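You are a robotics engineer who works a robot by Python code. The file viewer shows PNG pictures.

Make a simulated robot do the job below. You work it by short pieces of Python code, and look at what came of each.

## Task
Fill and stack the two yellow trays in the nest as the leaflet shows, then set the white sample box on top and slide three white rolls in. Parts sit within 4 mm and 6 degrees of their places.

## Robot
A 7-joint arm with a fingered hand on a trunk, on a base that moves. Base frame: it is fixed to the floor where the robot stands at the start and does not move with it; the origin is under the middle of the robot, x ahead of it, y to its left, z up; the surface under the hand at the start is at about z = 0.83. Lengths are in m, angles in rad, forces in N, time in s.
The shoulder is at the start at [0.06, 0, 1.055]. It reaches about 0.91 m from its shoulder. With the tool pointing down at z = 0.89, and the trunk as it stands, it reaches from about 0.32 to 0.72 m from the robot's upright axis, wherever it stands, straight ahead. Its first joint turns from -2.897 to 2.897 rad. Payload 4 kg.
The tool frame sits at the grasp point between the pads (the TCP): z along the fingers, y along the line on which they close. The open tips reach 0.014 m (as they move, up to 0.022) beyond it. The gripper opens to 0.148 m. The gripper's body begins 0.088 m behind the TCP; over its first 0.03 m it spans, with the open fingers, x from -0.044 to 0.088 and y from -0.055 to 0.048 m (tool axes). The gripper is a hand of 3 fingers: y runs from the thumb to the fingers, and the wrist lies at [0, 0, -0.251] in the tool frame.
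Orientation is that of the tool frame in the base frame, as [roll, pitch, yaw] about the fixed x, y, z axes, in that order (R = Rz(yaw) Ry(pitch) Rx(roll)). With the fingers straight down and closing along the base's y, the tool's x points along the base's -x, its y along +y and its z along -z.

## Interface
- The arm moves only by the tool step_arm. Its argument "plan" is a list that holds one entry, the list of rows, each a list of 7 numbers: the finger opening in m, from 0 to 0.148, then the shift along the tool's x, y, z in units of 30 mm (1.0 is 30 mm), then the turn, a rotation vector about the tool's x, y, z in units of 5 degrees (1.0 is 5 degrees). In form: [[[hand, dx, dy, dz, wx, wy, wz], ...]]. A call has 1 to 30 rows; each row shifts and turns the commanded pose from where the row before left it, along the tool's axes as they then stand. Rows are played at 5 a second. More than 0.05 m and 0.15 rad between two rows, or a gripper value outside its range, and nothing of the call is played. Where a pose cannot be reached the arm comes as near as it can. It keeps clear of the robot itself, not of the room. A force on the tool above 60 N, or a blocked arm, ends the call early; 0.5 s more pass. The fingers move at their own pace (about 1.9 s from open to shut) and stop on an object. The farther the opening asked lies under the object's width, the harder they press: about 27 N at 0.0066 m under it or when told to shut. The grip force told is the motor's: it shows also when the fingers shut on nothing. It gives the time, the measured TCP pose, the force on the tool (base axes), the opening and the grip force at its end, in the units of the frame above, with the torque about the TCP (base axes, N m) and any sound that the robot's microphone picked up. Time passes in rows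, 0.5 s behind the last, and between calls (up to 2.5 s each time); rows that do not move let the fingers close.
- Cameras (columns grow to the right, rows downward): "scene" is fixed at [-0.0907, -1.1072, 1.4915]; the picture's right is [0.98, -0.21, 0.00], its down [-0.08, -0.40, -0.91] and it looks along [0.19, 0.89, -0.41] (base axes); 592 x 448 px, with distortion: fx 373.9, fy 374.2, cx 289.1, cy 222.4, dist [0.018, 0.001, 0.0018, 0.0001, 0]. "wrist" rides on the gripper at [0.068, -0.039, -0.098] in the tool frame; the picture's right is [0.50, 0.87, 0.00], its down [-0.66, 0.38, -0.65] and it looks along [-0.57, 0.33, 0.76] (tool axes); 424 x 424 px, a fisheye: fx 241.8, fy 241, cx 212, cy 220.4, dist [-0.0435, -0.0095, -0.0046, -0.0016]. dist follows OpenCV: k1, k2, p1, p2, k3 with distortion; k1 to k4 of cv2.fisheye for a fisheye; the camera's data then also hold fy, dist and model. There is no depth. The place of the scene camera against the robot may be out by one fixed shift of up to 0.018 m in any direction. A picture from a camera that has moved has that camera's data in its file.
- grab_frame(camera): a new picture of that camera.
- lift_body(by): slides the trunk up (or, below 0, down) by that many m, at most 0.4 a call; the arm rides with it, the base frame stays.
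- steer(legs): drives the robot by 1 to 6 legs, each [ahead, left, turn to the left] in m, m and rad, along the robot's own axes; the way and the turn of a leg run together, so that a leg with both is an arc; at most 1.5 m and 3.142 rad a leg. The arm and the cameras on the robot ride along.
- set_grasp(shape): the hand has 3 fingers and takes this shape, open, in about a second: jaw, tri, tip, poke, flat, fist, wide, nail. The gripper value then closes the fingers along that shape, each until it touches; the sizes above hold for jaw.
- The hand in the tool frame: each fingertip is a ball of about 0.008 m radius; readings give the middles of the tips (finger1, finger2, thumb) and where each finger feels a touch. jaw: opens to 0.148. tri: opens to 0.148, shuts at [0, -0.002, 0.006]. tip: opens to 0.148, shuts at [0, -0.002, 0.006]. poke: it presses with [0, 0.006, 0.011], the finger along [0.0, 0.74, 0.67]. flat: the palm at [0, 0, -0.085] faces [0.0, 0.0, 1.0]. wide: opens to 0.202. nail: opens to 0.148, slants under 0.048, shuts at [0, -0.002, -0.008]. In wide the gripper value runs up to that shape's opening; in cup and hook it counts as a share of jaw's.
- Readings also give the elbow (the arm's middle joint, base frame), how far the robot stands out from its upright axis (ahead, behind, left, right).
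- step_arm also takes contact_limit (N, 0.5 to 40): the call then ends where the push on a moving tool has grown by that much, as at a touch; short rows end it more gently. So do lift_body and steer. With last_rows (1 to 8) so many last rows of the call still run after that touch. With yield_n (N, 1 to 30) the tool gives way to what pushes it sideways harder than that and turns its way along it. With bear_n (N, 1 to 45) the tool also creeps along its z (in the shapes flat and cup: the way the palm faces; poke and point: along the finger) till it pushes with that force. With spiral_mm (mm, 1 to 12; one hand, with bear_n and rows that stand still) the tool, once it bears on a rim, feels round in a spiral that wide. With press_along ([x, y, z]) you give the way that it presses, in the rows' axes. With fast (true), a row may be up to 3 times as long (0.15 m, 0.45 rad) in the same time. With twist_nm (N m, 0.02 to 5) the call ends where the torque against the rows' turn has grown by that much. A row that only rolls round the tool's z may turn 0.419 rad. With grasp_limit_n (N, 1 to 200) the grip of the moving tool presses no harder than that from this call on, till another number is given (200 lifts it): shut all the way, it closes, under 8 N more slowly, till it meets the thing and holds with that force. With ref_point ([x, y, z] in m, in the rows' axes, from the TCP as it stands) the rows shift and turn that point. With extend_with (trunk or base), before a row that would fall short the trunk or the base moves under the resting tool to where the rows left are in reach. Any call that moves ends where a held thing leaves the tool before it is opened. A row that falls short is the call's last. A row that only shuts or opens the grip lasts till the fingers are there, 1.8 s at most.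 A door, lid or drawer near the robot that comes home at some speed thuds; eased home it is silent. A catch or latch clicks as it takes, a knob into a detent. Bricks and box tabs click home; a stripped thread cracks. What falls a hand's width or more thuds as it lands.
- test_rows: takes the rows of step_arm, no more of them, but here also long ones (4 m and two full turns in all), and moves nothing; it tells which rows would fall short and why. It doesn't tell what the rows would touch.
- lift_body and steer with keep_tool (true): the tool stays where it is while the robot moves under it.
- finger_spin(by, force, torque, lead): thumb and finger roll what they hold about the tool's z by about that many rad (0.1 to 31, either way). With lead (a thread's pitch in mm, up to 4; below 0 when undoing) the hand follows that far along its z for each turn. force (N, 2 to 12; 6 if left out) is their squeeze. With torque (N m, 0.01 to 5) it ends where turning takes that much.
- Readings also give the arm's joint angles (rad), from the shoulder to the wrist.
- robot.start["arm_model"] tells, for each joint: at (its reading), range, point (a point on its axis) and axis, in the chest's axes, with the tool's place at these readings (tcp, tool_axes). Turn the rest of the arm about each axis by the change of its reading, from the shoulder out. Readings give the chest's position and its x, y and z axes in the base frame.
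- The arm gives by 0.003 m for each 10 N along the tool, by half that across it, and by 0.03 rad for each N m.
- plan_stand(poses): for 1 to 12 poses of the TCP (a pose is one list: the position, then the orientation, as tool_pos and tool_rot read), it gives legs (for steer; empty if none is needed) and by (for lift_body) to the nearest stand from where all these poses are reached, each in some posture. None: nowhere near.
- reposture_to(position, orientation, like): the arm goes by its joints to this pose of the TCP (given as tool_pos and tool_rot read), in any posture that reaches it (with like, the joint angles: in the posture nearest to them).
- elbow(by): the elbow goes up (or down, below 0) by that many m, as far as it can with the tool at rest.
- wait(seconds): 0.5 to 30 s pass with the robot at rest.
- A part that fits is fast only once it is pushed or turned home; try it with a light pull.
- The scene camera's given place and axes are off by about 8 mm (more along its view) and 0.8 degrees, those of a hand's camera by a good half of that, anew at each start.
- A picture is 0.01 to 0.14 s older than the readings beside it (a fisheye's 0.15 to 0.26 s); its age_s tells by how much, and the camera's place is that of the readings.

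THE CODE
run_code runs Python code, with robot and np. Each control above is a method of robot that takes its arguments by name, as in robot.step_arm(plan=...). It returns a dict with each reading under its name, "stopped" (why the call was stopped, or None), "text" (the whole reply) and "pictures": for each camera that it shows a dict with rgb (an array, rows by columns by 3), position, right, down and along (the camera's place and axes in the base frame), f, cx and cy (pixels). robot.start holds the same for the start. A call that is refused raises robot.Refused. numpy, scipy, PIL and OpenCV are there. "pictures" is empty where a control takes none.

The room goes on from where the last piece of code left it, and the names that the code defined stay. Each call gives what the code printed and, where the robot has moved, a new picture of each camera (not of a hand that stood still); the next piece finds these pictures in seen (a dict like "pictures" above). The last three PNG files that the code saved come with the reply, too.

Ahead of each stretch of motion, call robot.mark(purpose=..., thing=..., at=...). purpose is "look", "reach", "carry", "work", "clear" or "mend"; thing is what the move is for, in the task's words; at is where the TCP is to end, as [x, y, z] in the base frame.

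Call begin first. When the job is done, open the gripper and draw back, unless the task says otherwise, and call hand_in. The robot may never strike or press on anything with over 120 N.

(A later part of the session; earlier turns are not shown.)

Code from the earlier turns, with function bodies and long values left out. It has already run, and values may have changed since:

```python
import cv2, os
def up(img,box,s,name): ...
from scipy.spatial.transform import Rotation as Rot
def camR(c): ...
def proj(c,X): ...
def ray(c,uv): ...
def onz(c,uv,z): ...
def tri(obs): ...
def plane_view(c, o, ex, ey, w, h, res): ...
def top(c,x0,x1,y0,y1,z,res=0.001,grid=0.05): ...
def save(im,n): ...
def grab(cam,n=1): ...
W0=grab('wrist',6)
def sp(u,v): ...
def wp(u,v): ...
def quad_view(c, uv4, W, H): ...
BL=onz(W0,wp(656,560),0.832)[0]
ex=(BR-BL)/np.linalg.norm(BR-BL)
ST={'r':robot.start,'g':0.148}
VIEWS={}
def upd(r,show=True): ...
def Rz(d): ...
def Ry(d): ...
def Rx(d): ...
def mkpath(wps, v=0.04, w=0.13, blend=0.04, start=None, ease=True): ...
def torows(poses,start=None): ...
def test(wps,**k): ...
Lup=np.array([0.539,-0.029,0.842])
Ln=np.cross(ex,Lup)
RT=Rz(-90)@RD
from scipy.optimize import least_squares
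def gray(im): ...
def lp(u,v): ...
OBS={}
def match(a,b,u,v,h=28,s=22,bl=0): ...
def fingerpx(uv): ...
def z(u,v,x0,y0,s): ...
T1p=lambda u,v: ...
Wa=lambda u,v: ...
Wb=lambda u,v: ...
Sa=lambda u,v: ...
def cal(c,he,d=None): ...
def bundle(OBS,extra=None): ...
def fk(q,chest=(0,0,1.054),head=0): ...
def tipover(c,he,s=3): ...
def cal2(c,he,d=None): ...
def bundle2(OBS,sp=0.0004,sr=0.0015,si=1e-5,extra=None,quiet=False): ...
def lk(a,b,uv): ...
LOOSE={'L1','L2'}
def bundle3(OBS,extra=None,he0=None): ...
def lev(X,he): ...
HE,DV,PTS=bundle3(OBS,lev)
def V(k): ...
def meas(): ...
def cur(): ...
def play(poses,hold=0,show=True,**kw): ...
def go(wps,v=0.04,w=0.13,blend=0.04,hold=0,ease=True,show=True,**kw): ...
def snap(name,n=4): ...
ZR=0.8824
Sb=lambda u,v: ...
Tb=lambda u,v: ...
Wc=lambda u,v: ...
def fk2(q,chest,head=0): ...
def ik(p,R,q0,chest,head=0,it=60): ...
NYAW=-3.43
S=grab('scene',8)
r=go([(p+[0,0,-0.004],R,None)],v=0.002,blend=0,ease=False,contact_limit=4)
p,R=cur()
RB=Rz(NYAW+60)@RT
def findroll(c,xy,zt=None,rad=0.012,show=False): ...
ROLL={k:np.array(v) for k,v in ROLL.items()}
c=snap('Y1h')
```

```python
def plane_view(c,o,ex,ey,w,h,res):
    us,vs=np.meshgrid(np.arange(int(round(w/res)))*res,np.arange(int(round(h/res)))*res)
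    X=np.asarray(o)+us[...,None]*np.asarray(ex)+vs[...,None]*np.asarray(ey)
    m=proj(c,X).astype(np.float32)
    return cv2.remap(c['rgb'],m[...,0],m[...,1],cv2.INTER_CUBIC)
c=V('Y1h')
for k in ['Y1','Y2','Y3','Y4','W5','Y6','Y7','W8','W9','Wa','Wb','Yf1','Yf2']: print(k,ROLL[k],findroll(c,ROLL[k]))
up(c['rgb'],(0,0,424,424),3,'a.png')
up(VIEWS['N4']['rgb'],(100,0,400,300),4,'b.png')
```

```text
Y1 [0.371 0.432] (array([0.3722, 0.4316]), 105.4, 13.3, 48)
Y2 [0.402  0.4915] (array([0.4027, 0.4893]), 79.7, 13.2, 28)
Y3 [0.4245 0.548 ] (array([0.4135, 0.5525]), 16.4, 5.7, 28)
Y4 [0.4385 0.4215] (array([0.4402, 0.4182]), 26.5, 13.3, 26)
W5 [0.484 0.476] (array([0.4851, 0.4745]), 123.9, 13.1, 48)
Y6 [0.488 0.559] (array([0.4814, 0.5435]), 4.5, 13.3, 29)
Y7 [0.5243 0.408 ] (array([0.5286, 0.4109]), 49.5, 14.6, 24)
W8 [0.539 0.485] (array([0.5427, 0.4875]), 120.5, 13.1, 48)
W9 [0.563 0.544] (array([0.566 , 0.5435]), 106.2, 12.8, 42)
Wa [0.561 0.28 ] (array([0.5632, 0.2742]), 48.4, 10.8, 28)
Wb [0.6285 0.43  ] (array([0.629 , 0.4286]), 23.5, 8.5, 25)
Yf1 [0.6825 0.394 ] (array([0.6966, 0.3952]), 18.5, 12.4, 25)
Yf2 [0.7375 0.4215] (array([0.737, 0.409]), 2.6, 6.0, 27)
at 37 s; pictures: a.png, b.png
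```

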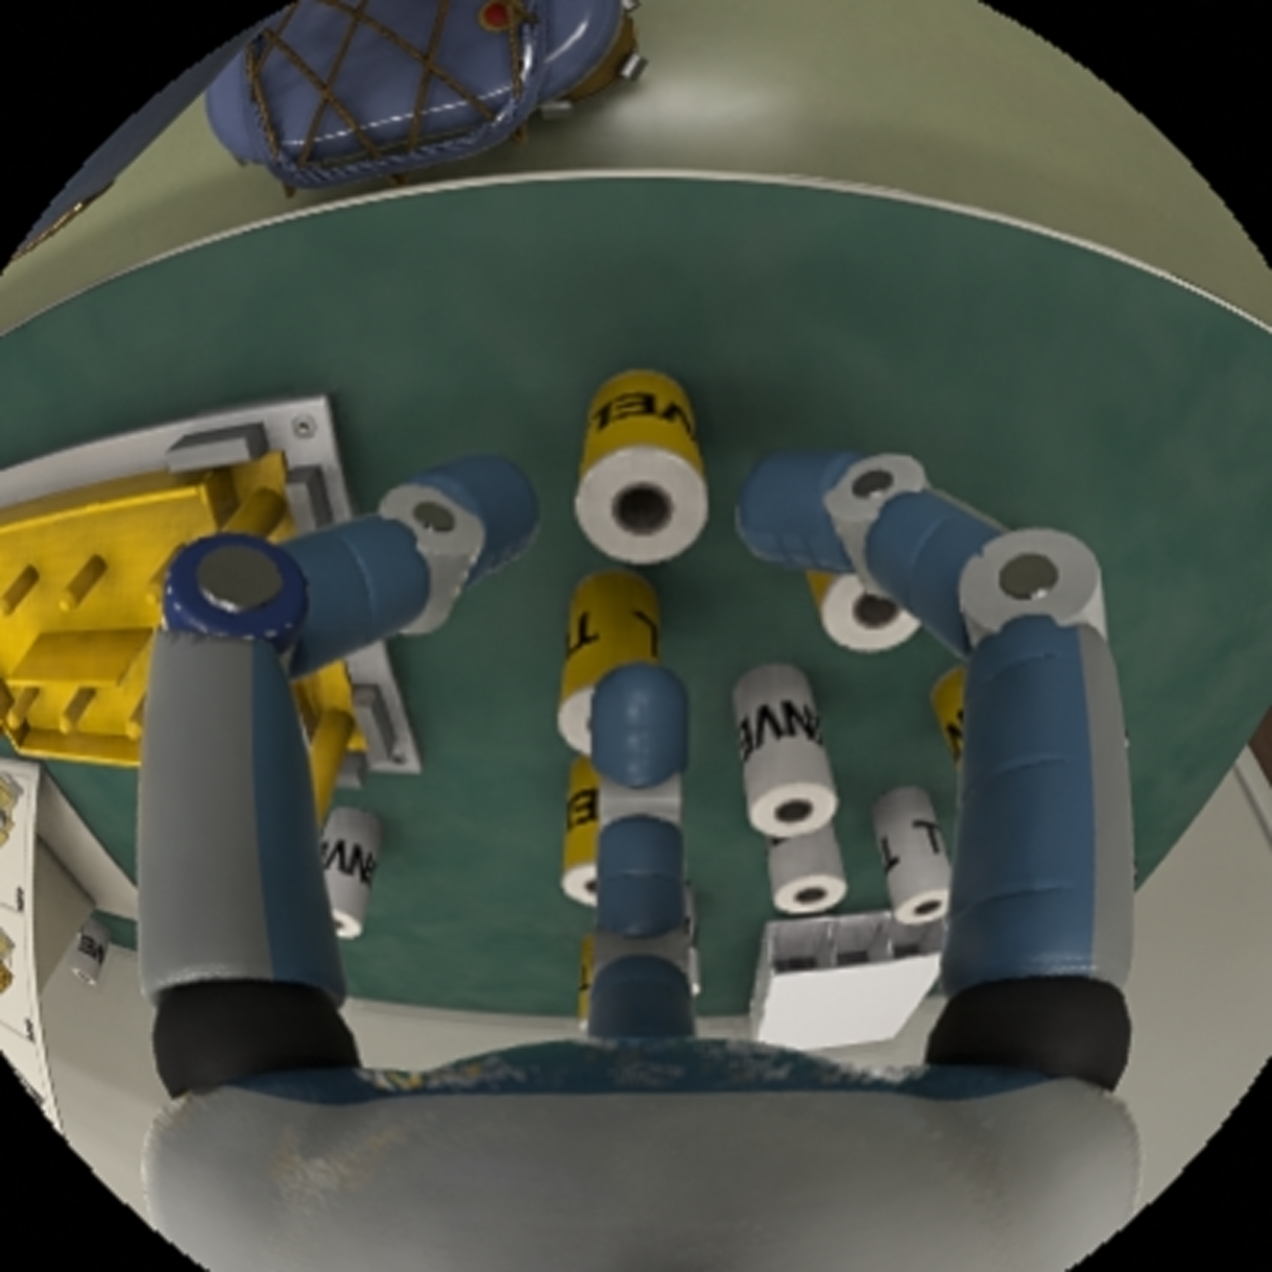

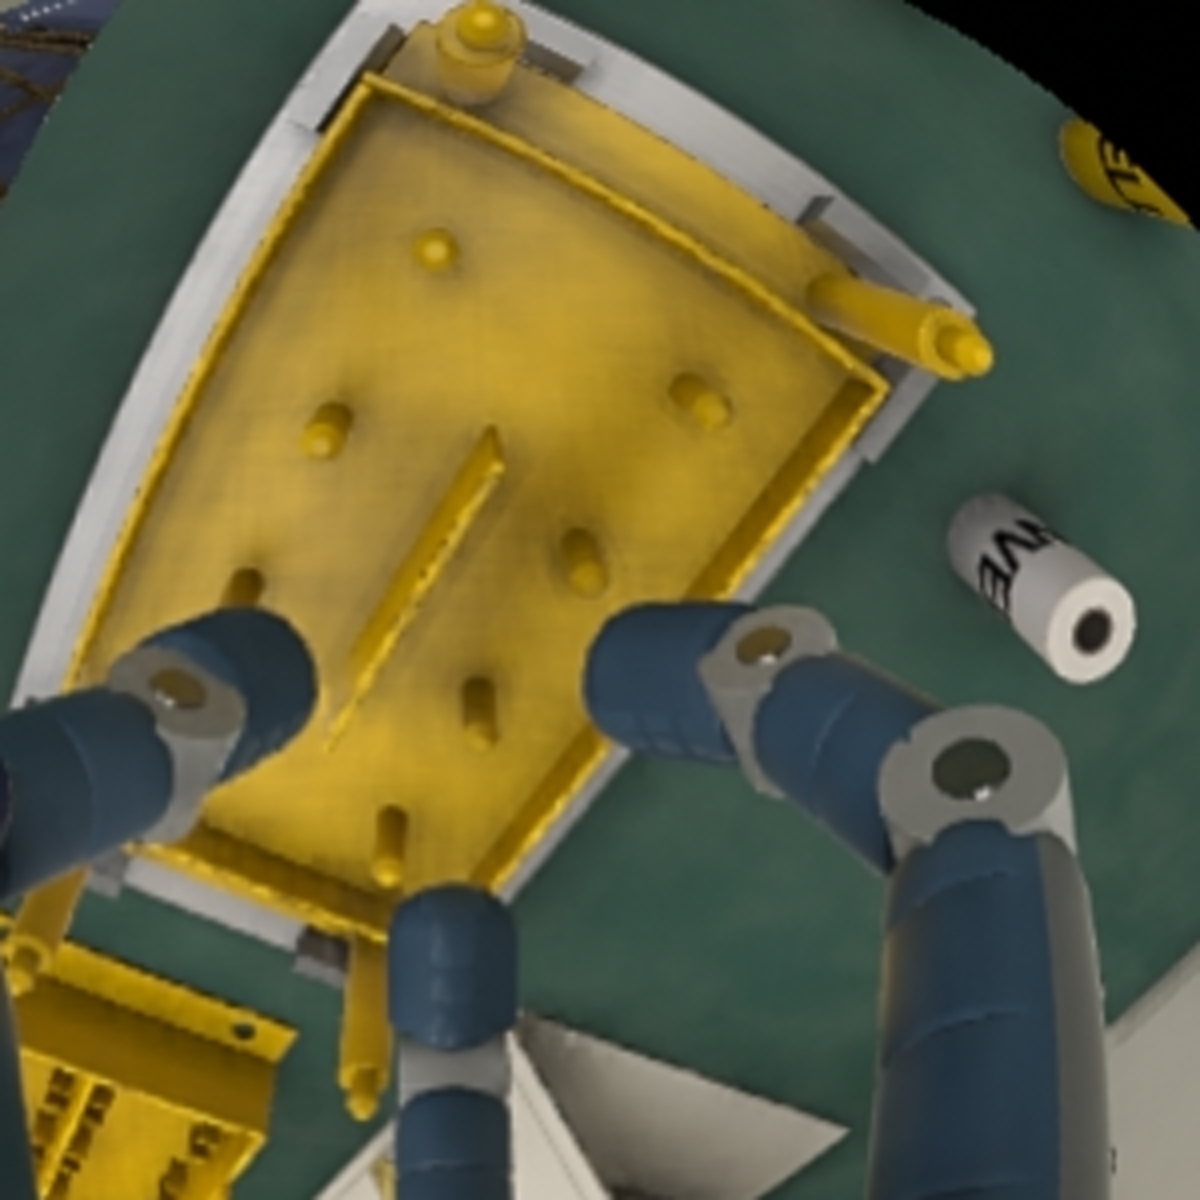

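```python
ROLL['Y1']=np.array([0.3722,0.4316]); ROLL['W5']=np.array([0.4851,0.4745]); ROLL['Y2']=np.array([0.4027,0.4893])
ST['cmd']=meas()
pg=np.r_[ROLL['Y1'],0.878]
poses=mkpath([(pg,RB,None)],v=0.015)
r=play(poses+[(pg,RB,0.042),(pg,RB,0.0)],hold=2,grasp_limit_n=10)
print(r['fingertips'])
c=snap('Y1g')
print(findroll(c,ROLL['Y1']))
up(c['rgb'],(120,100,300,300),6,'a.png')
```

```text
t 39.8 pos [0.3718, 0.431, 0.8779] rot [-3.138, -0.001, 2.566] F [-0.3, 0.8, -0.5] w 0.0243 gf 10.5 stop None
   | mean force: [-0.16, 0.05, -0.1]
   | touch: [[0.0131, 0.0089, 0.0043], [-0.0132, 0.0081, 0.0049], [0.0, -0.0124, 0.0059]]
   | joints allow a turn about the tool's z of: [4.363, -3.665]
   err mm [-0.4 -0.6 -0.1] deg [-0.14  0.16  0.45]
[[0.0181, 0.0101, 0.0051], [-0.0174, 0.0102, 0.0046], [0.0004, -0.0167, 0.0058]]
(array([0.3747, 0.4331]), 85.8, 13.9, 48)
at 40 s; pictures: scene, wrist, a.png
```

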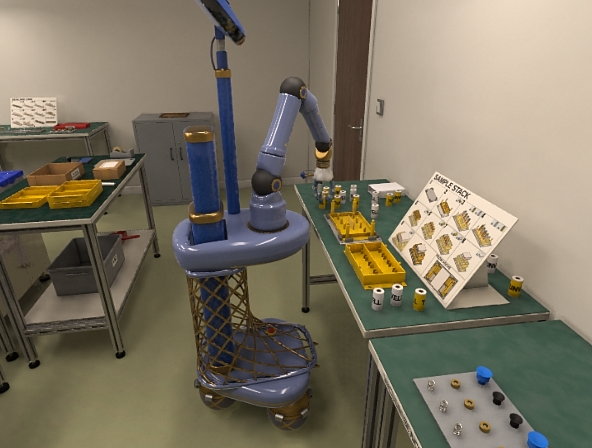

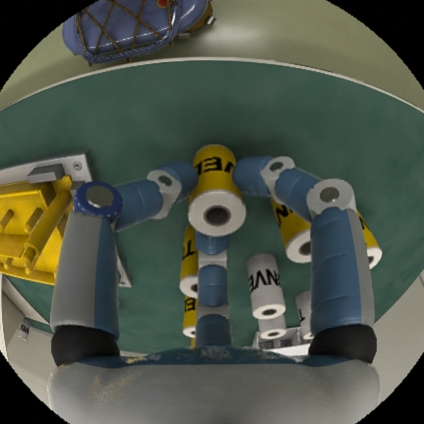

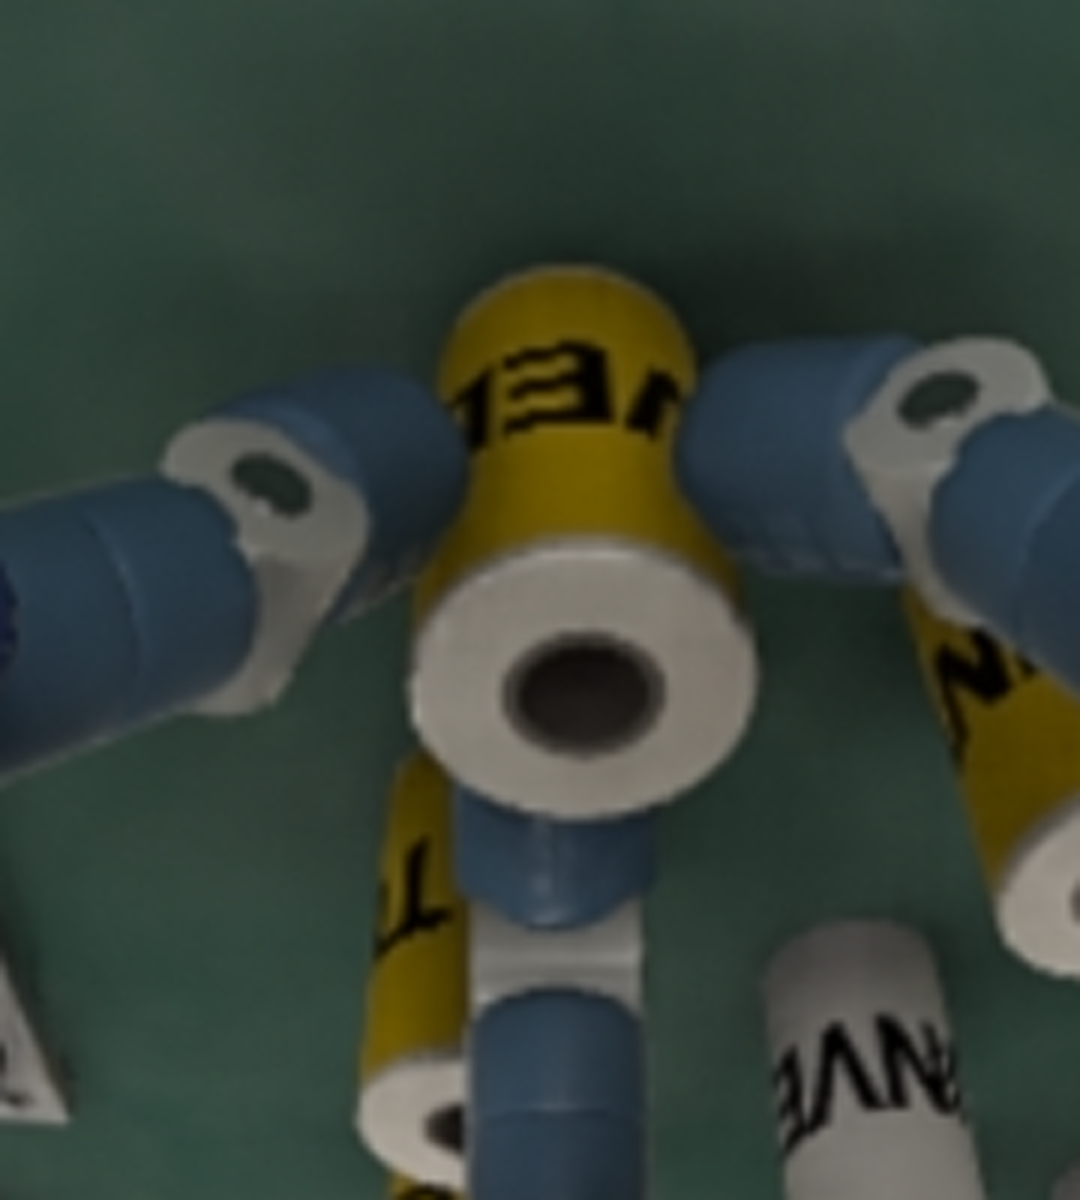

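```python
def holepx(k,xy,zt=None):
    c=V(k); q=findroll(c,xy,zt); print(k,q); return proj(c,np.r_[q[0],ZR if zt is None else zt])
OBS['rW_a']['N4']=holepx('N4',ROLL['Wa']); OBS['rW_a']['T1b']=holepx('T1b',ROLL['Wa'])
OBS['rW5']={k:holepx(k,ROLL['W5']) for k in['Y1h','Y1g']}; OBS['rW5']['S0']=Sa(280,163)
OBS['rW8']={k:holepx(k,[0.5427,0.4875]) for k in['Y1h','Y1g']}
OBS['rY1']={'Y1h':holepx('Y1h',ROLL['Y1']),'S0':Sa(75,214)}
HP=holepx('Y1g',[0.3747,0.4331])
def crops(items,s=12,h=12,name='a.png'):
    tiles=[]
    for k,X in items:
        uv=proj(V(k),X); x0,y0=int(round(uv[0]))-h,int(round(uv[1]))-h
        im=cv2.copyMakeBorder(VIEWS[k]['rgb'],40,40,40,40,0)[y0+40:y0+40+2*h+1,x0+40:x0+40+2*h+1]
        im=cv2.resize(im,None,fx=s,fy=s,interpolation=cv2.INTER_CUBIC)
        cv2.drawMarker(im,(int((uv[0]-x0+.5)*s),int((uv[1]-y0+.5)*s)),(255,0,0),0,10,1); cv2.putText(im,'%d %s'%(len(tiles),k),(3,14),0,0.5,(255,0,255),1)
        tiles.append(im); print(len(tiles)-1,k,x0,y0,end=' | ')
    while len(tiles)%4: tiles.append(tiles[0]*0)
    save(np.vstack([np.hstack(tiles[i:i+4]) for i in range(0,len(tiles),4)]),name)
def NP(a,b,zz): return np.r_[np.array([0.4245,0.198])+(Rz(NYAW)@[a,b,0])[:2],zz]
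crops([('N4',NP(.0825,.1418,.832)),('Y1h',NP(.0825,.1418,.832)),('Y1g',NP(.0825,.1418,.832)),('W0',NP(.0825,.1418,.832)),
       ('Y1h',NP(-.0825,.1418,.832)),('Y1g',NP(-.0825,.1418,.832)),('N1',NP(-.0825,-.1418,.832)),('W0',NP(-.0825,.1418,.832)),
       ('N4',PTS['ut_hBL']),('N3',PTS['ut_hBL']),('N4',NP(.048,.114,.903)),('N4',NP(-.048,.114,.903)),
       ('N4',NP(.048,-.114,.903)),('N4',NP(-.048,-.114,.903)),('Y1g',NP(-.048,.114,.903)),('N4',PTS['lf_BL'])])
```

```text
N4 (array([0.5655, 0.2837]), 137.8, 13.2, 48)
T1b (array([0.5615, 0.2822]), 141.7, 13.0, 48)
Y1h (array([0.4851, 0.4745]), 123.9, 13.1, 48)
Y1g (array([0.4874, 0.4746]), 118.2, 13.1, 48)
Y1h (array([0.5427, 0.4875]), 120.5, 13.2, 48)
Y1g (array([0.5452, 0.4878]), 105.9, 13.0, 48)
Y1h (array([0.3722, 0.4316]), 105.4, 13.3, 48)
Y1g (array([0.3747, 0.4331]), 85.8, 13.9, 48)
0 N4 331 65 | 1 Y1h 131 244 | 2 Y1g 123 274 | 3 W0 297 218 | 4 Y1h 100 118 | 5 Y1g 78 139 | 6 N1 63 215 | 7 W0 341 177 | 8 N4 148 245 | 9 N3 142 298 | 10 N4 327 76 | 11 N4 208 -4 | 12 N4 178 261 | 13 N4 94 230 | 14 Y1g 20 243 | 15 N4 211 238 |
at 40 s; pictures: a.png
```

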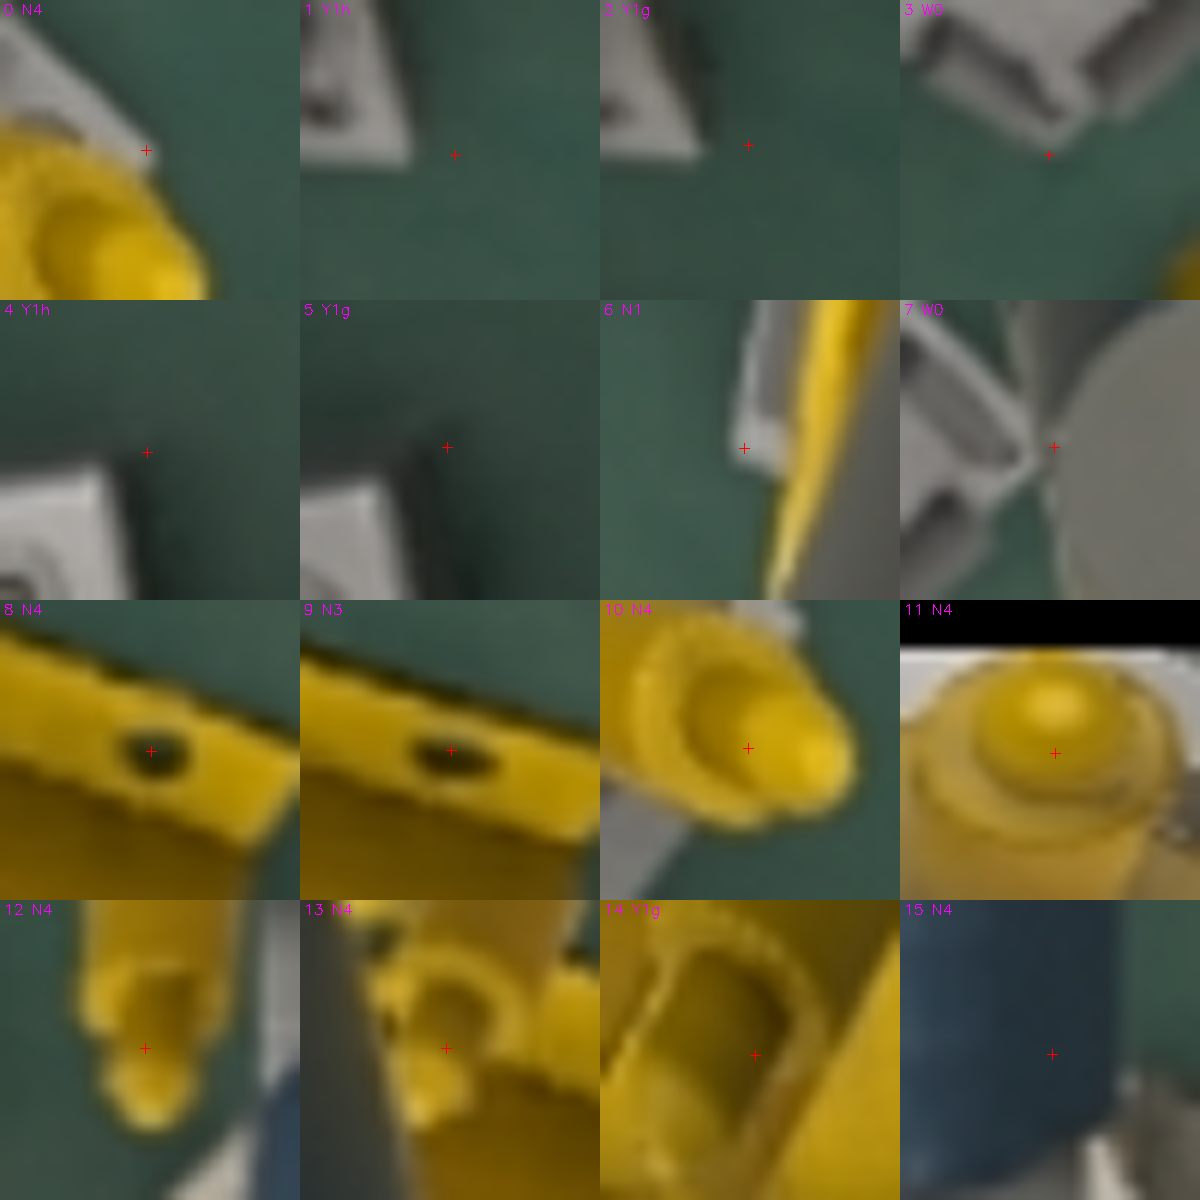

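```python
t=lambda x0,y0,u,v:z(u,v,x0,y0,12)
OBS['nest_BL']={'N4':t(331,65,161,160),'Y1h':t(131,244,113,166),'Y1g':t(123,274,106,160),'W0':t(297,218,153,152)}
OBS['nest_FL']={'Y1h':t(100,118,103,177),'Y1g':t(78,139,83,190)}
OBS['nest_FR']['N1']=t(63,215,130,162)
OBS['ut_hBL']['N4']=t(148,245,155,156); OBS['ut_hBL']['N3']=t(142,298,155,157)
STAND={k:1 for k in ['N1','N3','N4','Y1h','Y1g']}
ID=dict(W0); ID['tp']=np.zeros(3); ID['tR']=np.eye(3)
def bundle4(OBS,extra=None):
    names=list(OBS); vs=sorted({k for o in OBS.values() for k in o})
    X0=np.array([tri([(V(k),uv) for k,uv in OBS[n].items()])[0] for n in names])
    lf=[i for i,n in enumerate(names) if n[:2]=='lf']
    idx={k:([i for i,n in enumerate(names) if k in OBS[n]],np.array([OBS[n][k] for n in names if k in OBS[n]])) for k in vs}
    N=18; sg=np.array([[0.005]*3+[0.008]*3 if k in LOOSE else [0.0005]*3+[0.0012]*3 for k in vs])
    def dd(k,d,he):
        if STAND.get(k,0)==1:
            tp=VIEWS[k]['tp']; return d+np.r_[he[15]-he[17]*(tp[1]-0.19),he[16]+he[17]*tp[0],0,0,0,he[17]]
        return d
    def f(x):
        he=x[:N]; D=x[N:N+6*len(vs)].reshape(-1,6); X=x[N+6*len(vs):].reshape(-1,3)
        r=[he[:3]/0.003,he[3:6]/0.006,he[6:9]/0.012,he[9:12]/0.014,he[15:18]/0.003,(D/sg).ravel()]
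        r.append(((X[lf]-BL)@(Ln+he[12]*ex+he[13]*Lup)-he[14])/0.0001)
        f2=np.array([[-0.071,0.041,0.006],[-0.0225,0.013,0.006],[-0.0303,0.0175,-0.07]])
        r.append((proj(cal(ID,he),f2)[:,0]-np.array([212.6,212.5,213.2]))/0.6)
        for k,d in zip(vs,D):
            i,uv=idx[k]; e=(proj(cal(VIEWS[k],he,dd(k,d,he)),X[i])-uv).ravel()/0.3
            r.append(e/(1+(e/2)**2)**.25)
        if extra: r.append(extra(dict(zip(names,X)),he))
        return np.concatenate(r)
    s=least_squares(f,np.r_[np.zeros(N+6*len(vs)),X0.ravel()],x_scale=0.001)
    x=s.x; cov=np.linalg.inv(s.jac.T@s.jac)
    he=x[:N]; D=dict(zip(vs,x[N:N+6*len(vs)].reshape(-1,6))); X=dict(zip(names,x[N+6*len(vs):].reshape(-1,3)))
    print('cost',s.cost,'he',he,'\nsd',np.sqrt(np.diag(cov))[:18])
    for k in vs:
        i,uv=idx[k]; e=proj(cal(VIEWS[k],he,dd(k,D[k],he)),np.array([X[names[j]] for j in i]))-uv
        print(k,len(i),'rms',np.sqrt((e**2).mean()).round(2),D[k])
    return he,D,X
def lev2(X,he):
    zs=np.array([X[n][2] for n in X if n[:2] in('rW','rY')]); ns=np.array([X[n][2] for n in X if n[:4]=='nest'])
    held=(proj(cal(ID,he),np.array([0,0.0022,0.8779-zs.mean()]))-HP)/0.8
    return np.r_[(zs-zs.mean())/0.0003,(ns-ns.mean())/0.0005,held,(X['ut_tBR'][2]-X['ut_tBL'][2])/0.0007,(X['lt_BL'][2]-X['lt_FL'][2])/0.0007]
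OBS.pop('rib_L',None);OBS.pop('rib_R',None)
HE,DV,PTS=bundle4(OBS,lev2)
for n in PTS:
    if not n[2:].isdigit(): print(n,PTS[n])
```

```text
cost 36.652250098058026 he [-0.0026  0.0009 -0.002   0.0061  0.0006 -0.0027  0.0047  0.0079 -0.0105  0.0058  0.0101 -0.008  -0.0099 -0.0467 -0.0041  0.0005 -0.0008 -0.001 ] 
sd [0.0005 0.0004 0.0025 0.0015 0.0016 0.0019 0.0042 0.0036 0.005  0.0021 0.0027 0.0035 0.0034 0.0031 0.0017 0.0008 0.0013 0.0019]
L1 40 rms 0.06 [-0.0012  0.0009  0.0003  0.0052  0.0051  0.0007]
L2 50 rms 0.13 [-0.0002 -0.0075 -0.0001 -0.0019  0.0013  0.0011]
N1 1 rms 0.08 [-0.0001  0.0002 -0.0002  0.0002 -0.0001 -0.0002]
N3 1 rms 0.08 [ 0.     -0.0001  0.0002 -0.0003 -0.      0.    ]
N4 3 rms 0.1 [-0.0001 -0.0003 -0.0003 -0.      0.0002  0.0001]
S0 16 rms 0.2 [-0.  0.  0. -0.  0.  0.]
T1b 12 rms 0.21 [-0.0002  0.      0.0001  0.0005  0.0003  0.0011]
W0 69 rms 0.11 [ 0.0002  0.0001  0.0003  0.0003 -0.0009 -0.0013]
Y1g 4 rms 0.09 [-0.      0.0002  0.0001  0.0002 -0.0004 -0.0004]
Y1h 5 rms 0.13 [ 0.0001 -0.0001  0.      0.      0.0002  0.0005]
rW_a [0.5622 0.2803 0.8864]
rY_f1 [0.682  0.3921 0.8864]
rY_f2 [0.7367 0.4199 0.8864]
rW_b [0.6282 0.4282 0.8864]
rY_3 [0.5247 0.4063 0.8864]
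rW_r1 [ 0.317  -0.3098  0.8864]
rW_r2 [ 0.3754 -0.3033  0.8864]
rY_r3 [ 0.4272 -0.3369  0.8865]
lt_BL [0.7382 0.3075 0.8458]
lt_FL [0.6077 0.3072 0.8455]
post_BL [0.7211 0.3185 0.9004]
nest_BR [0.4977 0.0534 0.8362]
nest_FR [0.3348 0.0617 0.837 ]
lf_BL [0.523  0.0585 0.8331]
ut_hBL [0.4461 0.0034 0.8333]
ut_fBL [0.4649 0.0112 0.8314]
ut_hFR [ 0.3353 -0.2164  0.8339]
ut_tBR [ 0.4485 -0.2129  0.8672]
ut_tBL [ 0.4629 -0.0084  0.8668]
nest_BL [0.5149 0.3303 0.8369]
nest_FL [0.3532 0.3406 0.8368]
at 40 s; pictures: none, as the robot has not moved
```

```python
ZR=0.8864; ZT=0.831
save(top(V('N4'),0.34,0.51,0.06,0.34,0.865,res=0.0002,grid=0.01),'a.png')
save(top(V('N4'),0.34,0.51,0.06,0.34,0.839,res=0.0002,grid=0.01),'b.png')
save(top(V('Y1h'),0.34,0.51,0.06,0.34,0.865,res=0.0002,grid=0.01),'c.png')
c=V('Y1g')
for k in ['Y1','W5','W8','W9']: print(k,findroll(c,ROLL[k]))
```

```text
Y1 (array([0.3733, 0.4332]), 86.3, 13.4, 48)
W5 (array([0.4822, 0.4732]), 117.3, 12.7, 48)
W8 (array([0.5383, 0.486 ]), 104.8, 12.7, 48)
W9 (array([0.56 , 0.541]), 33.7, 4.0, 23)
at 40 s; pictures: a.png, b.png, c.png
```

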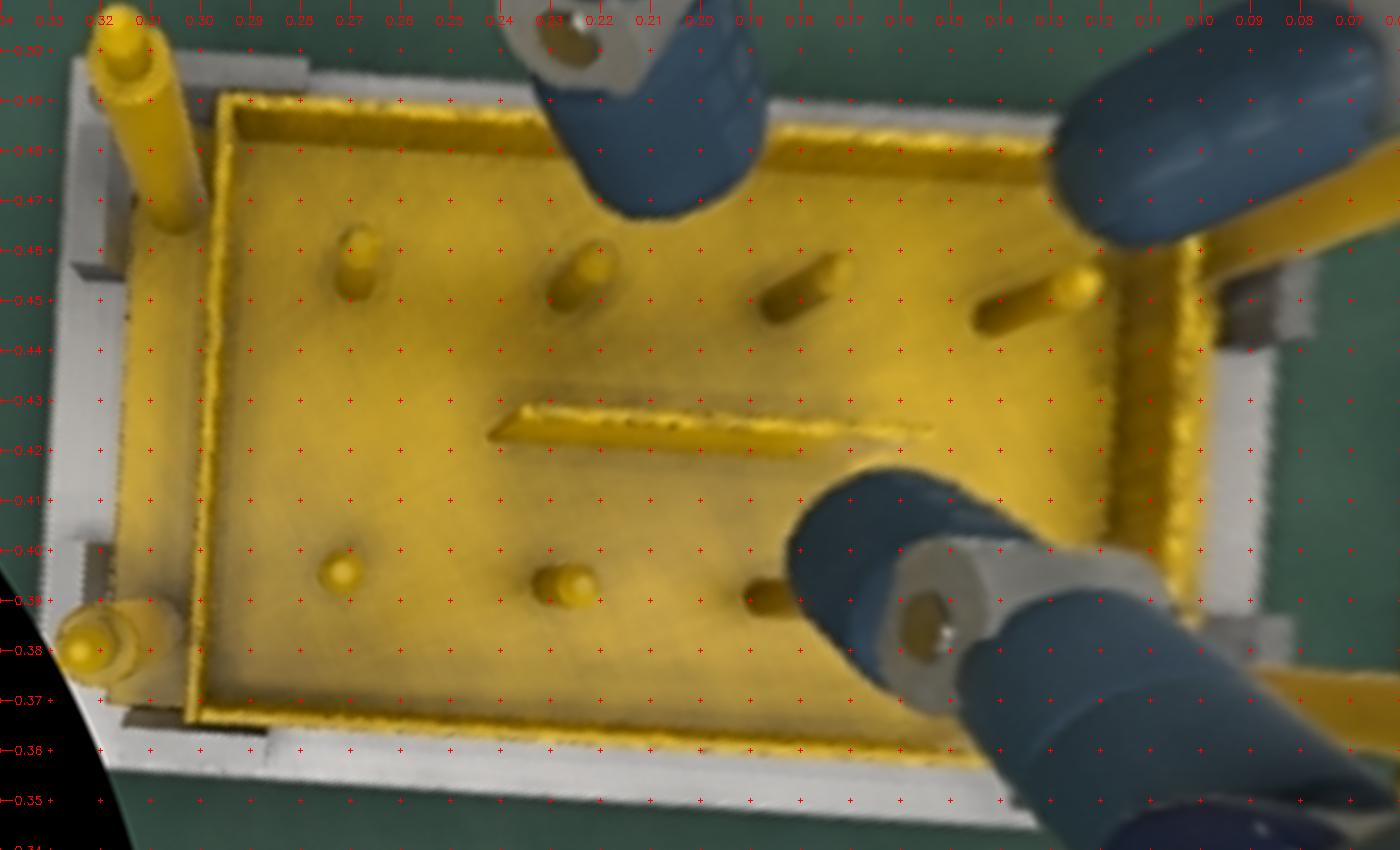

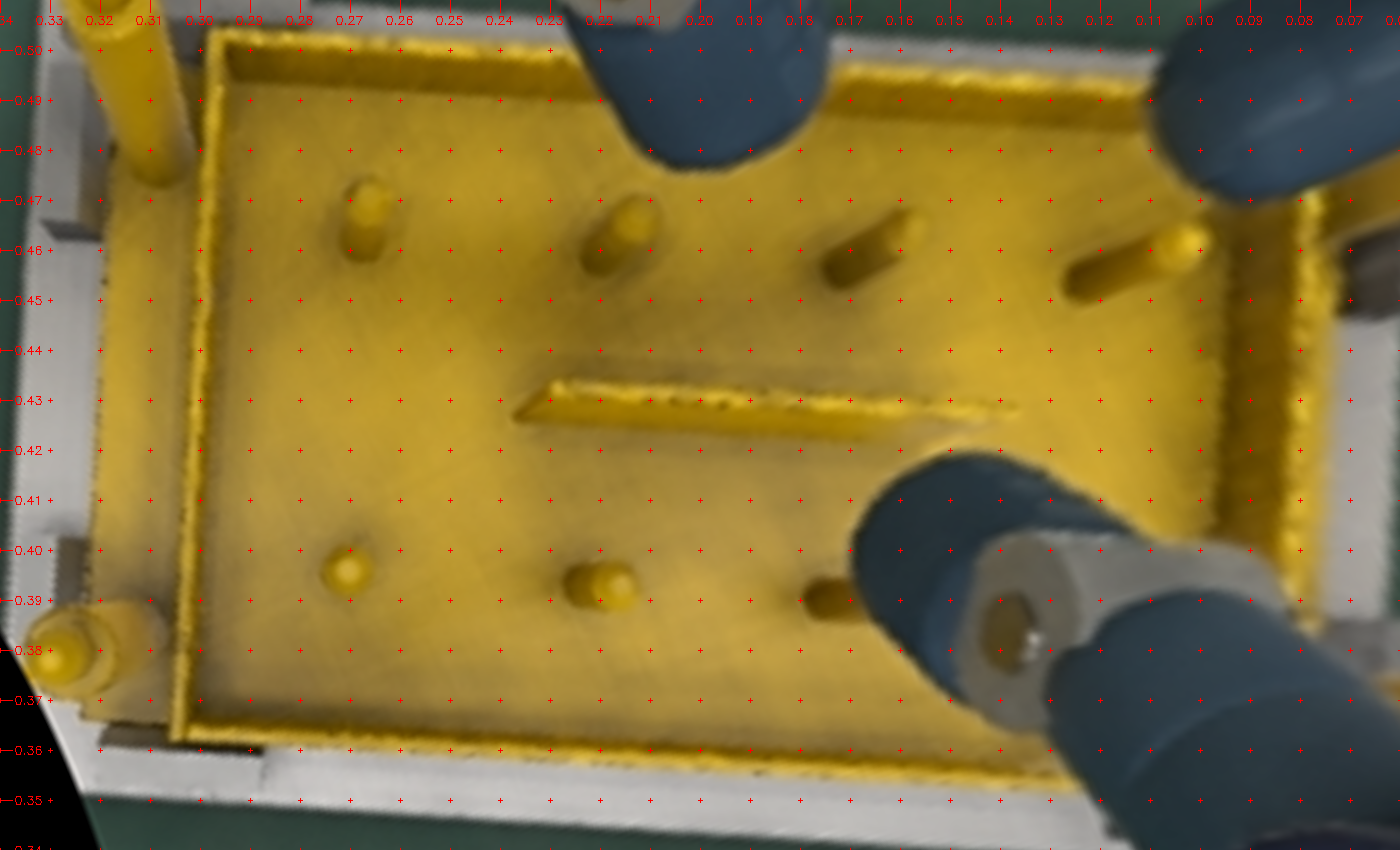

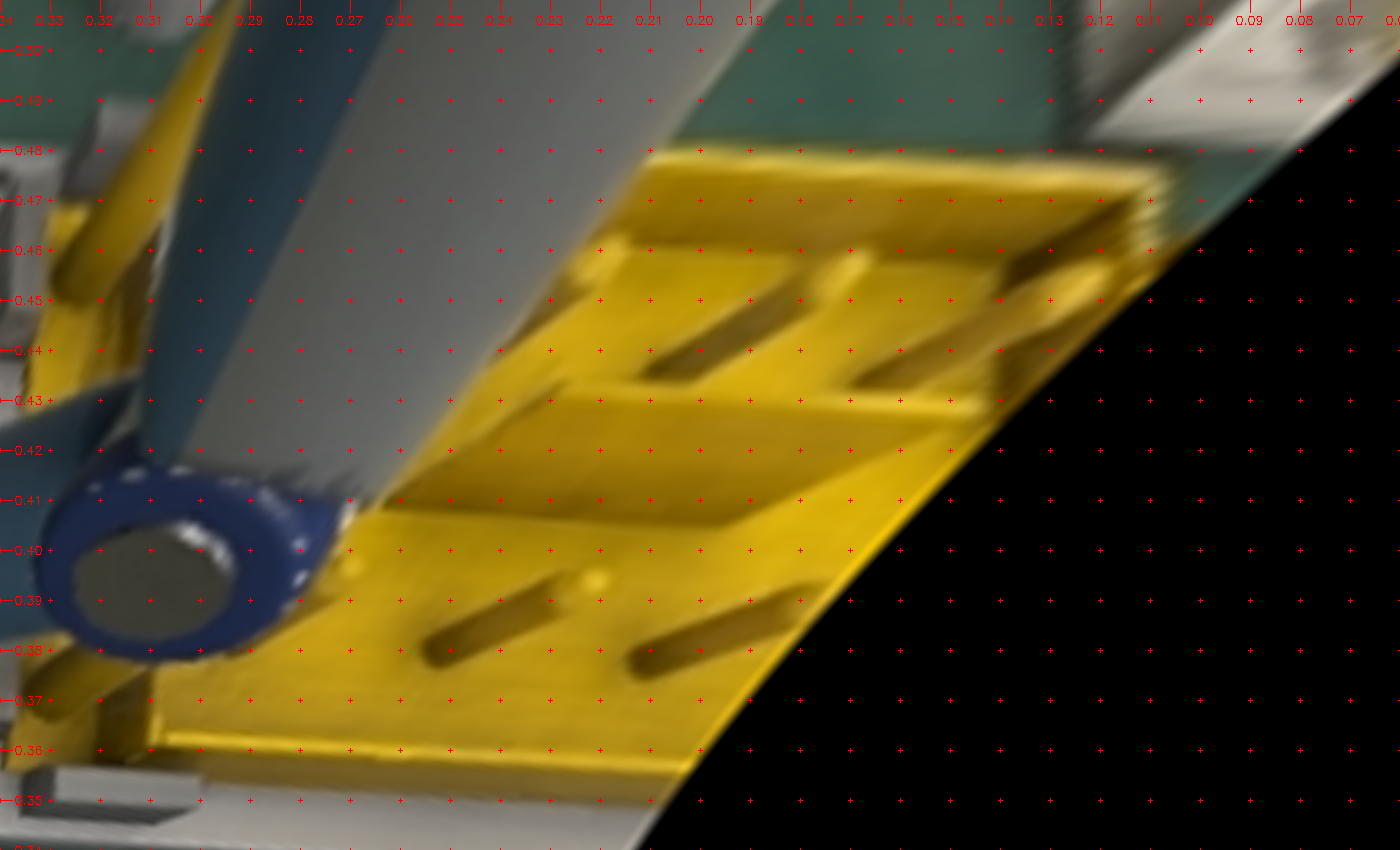

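```python
TC=np.array([0.4243,0.1975]); TYAW=-3.45
def TP(a,b,zz): return np.r_[TC+(Rz(TYAW)@[a,b,0])[:2],zz]
PB=[0.0722,0.0241,-0.0241,-0.0722]
def circ(P):
    P=np.array(P)[:,:2]; A=np.c_[2*P,np.ones(3)]; s=np.linalg.solve(A,(P**2).sum(1)); return s[:2],np.sqrt(s[2]+s[:2]@s[:2])
print(circ(ST['r']['touch']),circ(ST['r']['fingertips']))
def inhand(): 
    c,r=circ(ST['r']['fingertips']); return np.r_[c,0]
off=inhand()
tgt=TP(0.033,PB[1],0.886)-RB@off
robot.mark(purpose='carry',thing='yellow roll',at=tgt.tolist())
ST['cmd']=meas(); p,R=cur()
r=go([([p[0],p[1],0.968],RB,None),([tgt[0],tgt[1],0.968],RB,None),([tgt[0],tgt[1],0.920],RB,None)],v=0.035,blend=0.03,hold=3)
print(circ(r['fingertips']),r['fingertips'])
c=snap('P1')
def drawroll(im,c,base,axis,s,col=(255,0,0),L=0.0555,rad=0.0147):
    axis=np.array(axis)/np.linalg.norm(axis); a=np.cross(axis,[0.3,0.5,0.1]);a/=np.linalg.norm(a);b=np.cross(axis,a);t=np.linspace(0,6.3,50)[:,None]
    for h in (0,L):
        uv=proj(c,base+h*axis+rad*(np.cos(t)*a+np.sin(t)*b)); cv2.polylines(im,[np.int32((uv+.5)*s)],True,col,1)
im=cv2.resize(c['rgb'],None,fx=6,fy=6,interpolation=cv2.INTER_CUBIC)
p,R=meas(); drawroll(im,c,p+R@(inhand()+[0,0,0.047]),-R[:,2],6)
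for a in(0.033,-0.033):
    for b in PB: cv2.drawMarker(im,tuple(np.int32((proj(c,TP(a,b,0.866))+.5)*6)),(255,0,255),0,12,1)
save(im[300:1700,600:2000],'a.png')
```

```text
(array([0.0001, 0.0022]), np.float64(0.01459181898441982)) (array([0.0003, 0.0026]), np.float64(0.019292177733626122))
t 42.9 pos [0.4563, 0.217, 0.921] rot [3.135, -0.004, 2.557] F [-0.2, -0.3, -0.4] w 0.0246 gf 9.7 stop None
   | mean force: [0.06, -0.07, -0.61]
   | touch: [[0.0125, 0.0094, 0.0045], [-0.0135, 0.0093, 0.0051], [-0.0004, -0.0107, 0.0053]]
   | joints allow a turn about the tool's z of: [4.887, -2.269]
   err mm [-1.2 -0.2  1. ] deg [ 0.44 -0.02 -0.07]
(array([0.0005, 0.0025]), np.float64(0.019467577725440135)) [[0.0181, 0.0107, 0.0049], [-0.0174, 0.0102, 0.0046], [-0.0001, -0.017, 0.0046]]
at 43 s; pictures: scene, wrist, a.png
```

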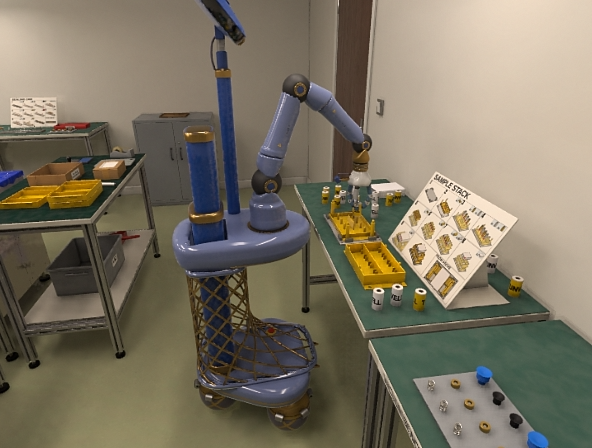

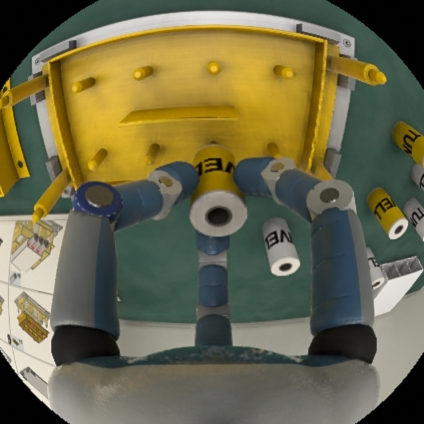

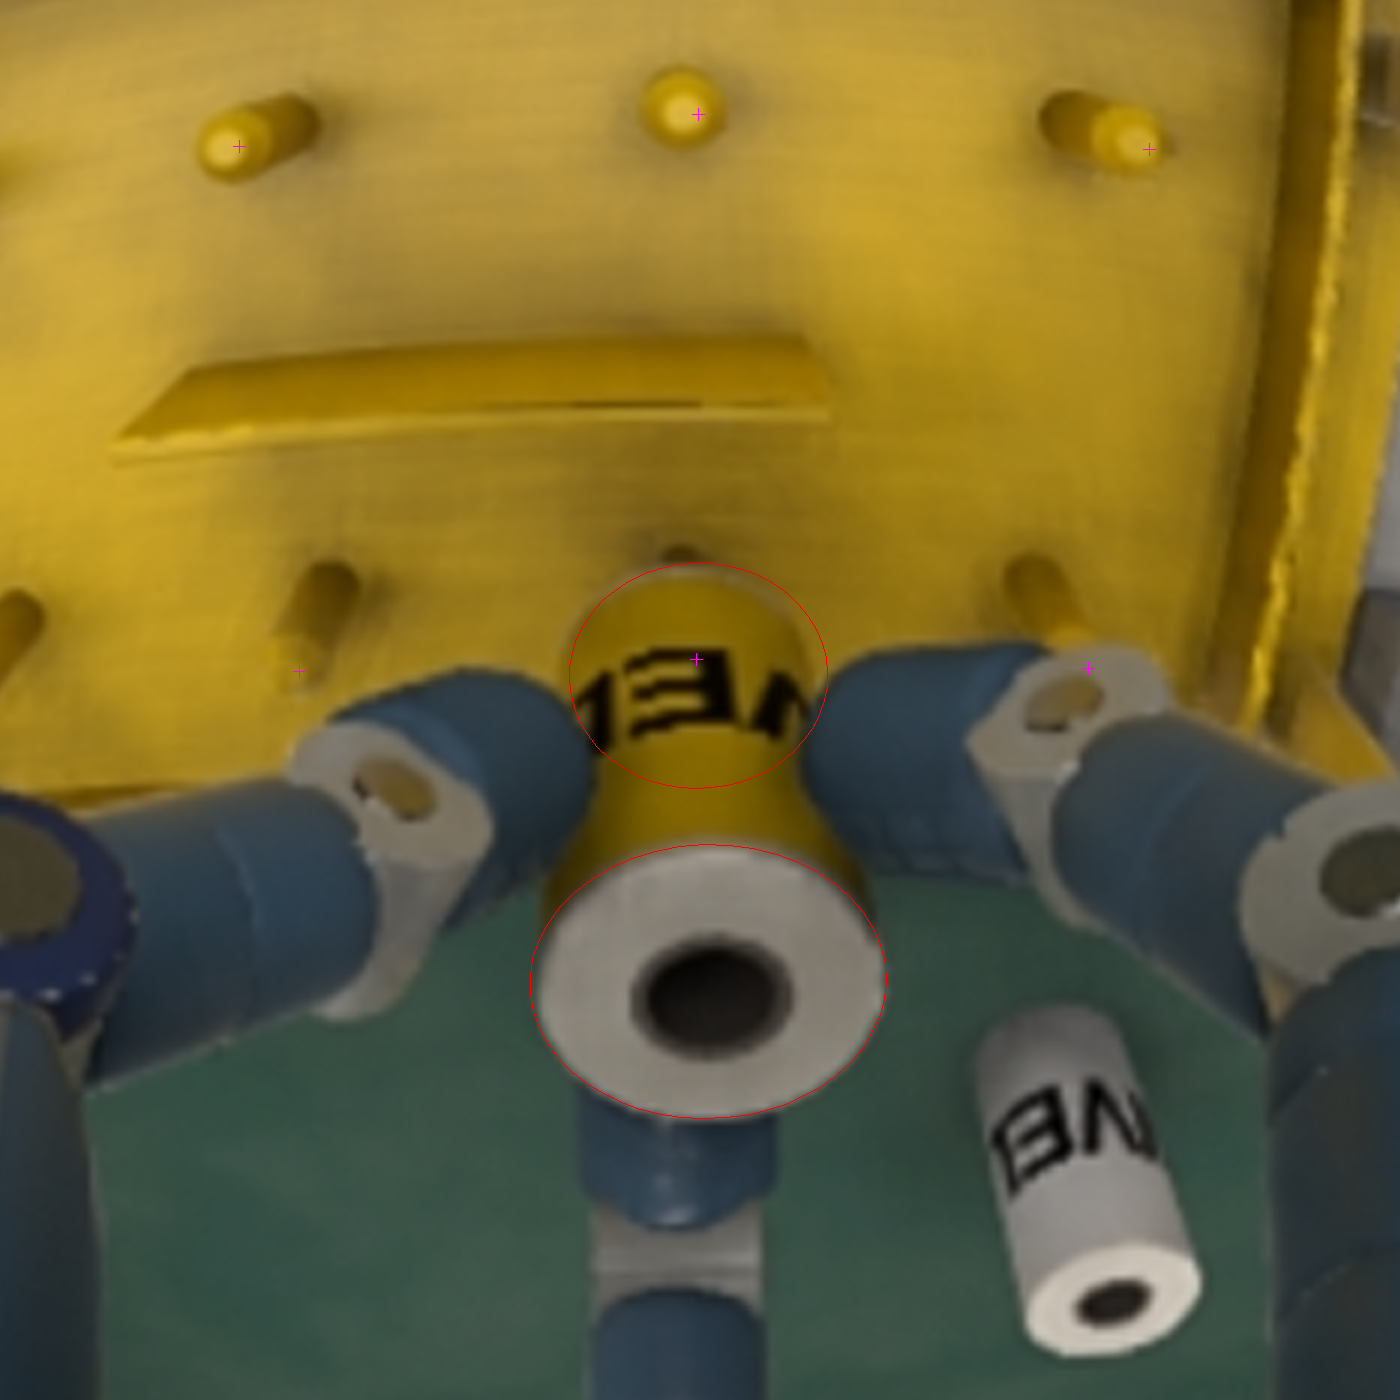

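```python
ST['cmd']=meas(); p,R=cur()
r=go([([tgt[0],tgt[1]-0.0004,0.915],RB,None),([tgt[0],tgt[1]-0.0004,0.881],RB,None)],v=0.005,blend=0,ease=False,contact_limit=3)
print(r['fingertips'])
```

```text
t 45.2 pos [0.4594, 0.2166, 0.886] rot [-3.14, 0.0, 2.556] F [0.5, 0.5, -1.0] w 0.0247 gf 9.3 stop stopped in row 9: the force on the tool changed by as much as was asked; the commanded pose now lies on the row's line, as far along as the tool got
   | touch: [[0.0123, 0.0089, 0.0046], [-0.0128, 0.0084, 0.0047], [0.0002, -0.0101, 0.0049]]
   | joints allow a turn about the tool's z of: [4.887, -3.142]
   | stopped in row 9: the force on the tool changed by as much as was asked; the commanded pose now lies on the row's line, as far along as the tool got
   err mm [ 1.9 -0.2  5. ] deg [-0.08  0.05 -0.12]
[[0.0181, 0.0107, 0.0049], [-0.0174, 0.0102, 0.0046], [-0.0001, -0.017, 0.0046]]
at 45 s; pictures: scene, wrist
```

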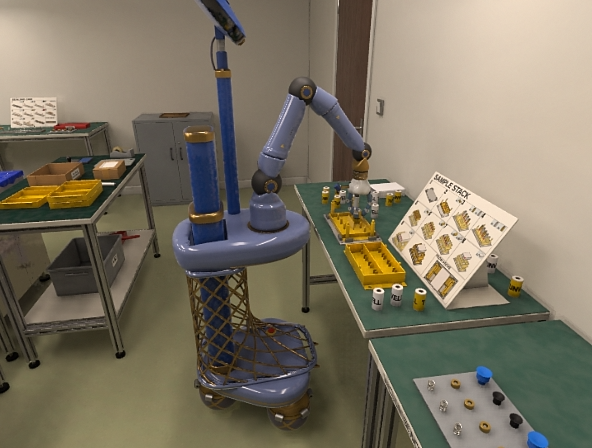

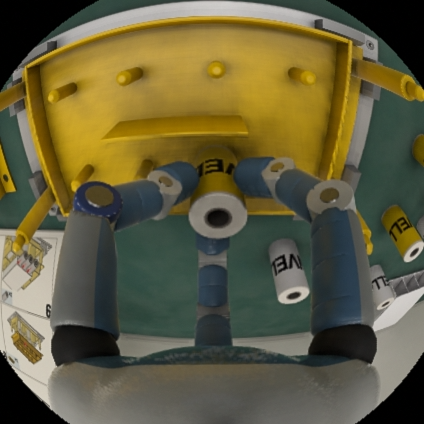

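```python
ROLL['Y4']=np.array([0.438,0.419])
def sync(g=0.6):
    p,R=cur(); q,Q=meas()
    ST['cmd']=(p+g*(q-p),Rot.from_rotvec(g*Rot.from_matrix(Q@R.T).as_rotvec()).as_matrix()@R)
def leave_to(xy,Rn,thing,what,wopen=0.035,zc=0.945,zh=0.93,via=[],w=0.042):
    p,R=cur()
    robot.mark(purpose='clear',thing=what,at=[p[0],p[1],p[2]+0.035])
    play([(p,R,wopen)],hold=0,show=False)
    robot.mark(purpose='reach',thing=thing,at=[xy[0],xy[1],0.882])
    return go([([p[0],p[1],zc],R,wopen)]+via+[([xy[0],xy[1],zc],Rn,w),([xy[0],xy[1],zh],Rn,w)],blend=0.025,hold=3)
r=leave_to(ROLL['Y4'],RB,'yellow roll','yellow roll',zc=0.95)
c=snap('Y4h')
for k in ['Y2','Y3','Y4','W5','Y6','Y7','W8','W9','Wa','Wb','Yf1','Yf2']: print(k,ROLL[k],findroll(c,ROLL[k]))
up(c['rgb'],(0,0,424,424),3,'a.png')
```

```text
t 49.0 pos [0.4377, 0.4204, 0.9296] rot [-3.14, 0.0, 2.556] F [0.3, 0.4, 0.1] w 0.043 gf 0.0 stop None
   | mean force: [0.16, 0.14, 0.13]
   | joints allow a turn about the tool's z of: [4.363, -3.491]
   err mm [-0.3  1.4 -0.4] deg [-0.08  0.05 -0.12]
Y2 [0.4027 0.4893] (array([0.4022, 0.4873]), 134.7, 12.9, 48)
Y3 [0.4245 0.548 ] (array([0.4236, 0.5429]), 134.1, 12.9, 48)
Y4 [0.438 0.419] (array([0.4387, 0.4188]), 112.7, 12.8, 48)
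W5 [0.4851 0.4745] (array([0.4824, 0.4732]), 112.1, 12.8, 48)
Y6 [0.488 0.559] (array([0.4875, 0.5514]), 25.1, 12.9, 25)
Y7 [0.5243 0.408 ] (array([0.5245, 0.4062]), 26.9, 13.5, 26)
W8 [0.539 0.485] (array([0.5385, 0.4858]), 125.7, 12.8, 48)
W9 [0.563 0.544] (array([0.5562, 0.5324]), 13.9, 13.6, 28)
Wa [0.561 0.28 ] (array([0.5611, 0.2843]), 31.0, 13.0, 27)
Wb [0.6285 0.43  ] (array([0.6263, 0.4295]), 66.9, 12.6, 27)
Yf1 [0.6825 0.394 ] (array([0.6799, 0.3927]), 24.9, 11.6, 29)
Yf2 [0.7375 0.4215] (array([0.7368, 0.4245]), 25.8, 4.0, 25)
at 49 s; pictures: scene, wrist, a.png
```

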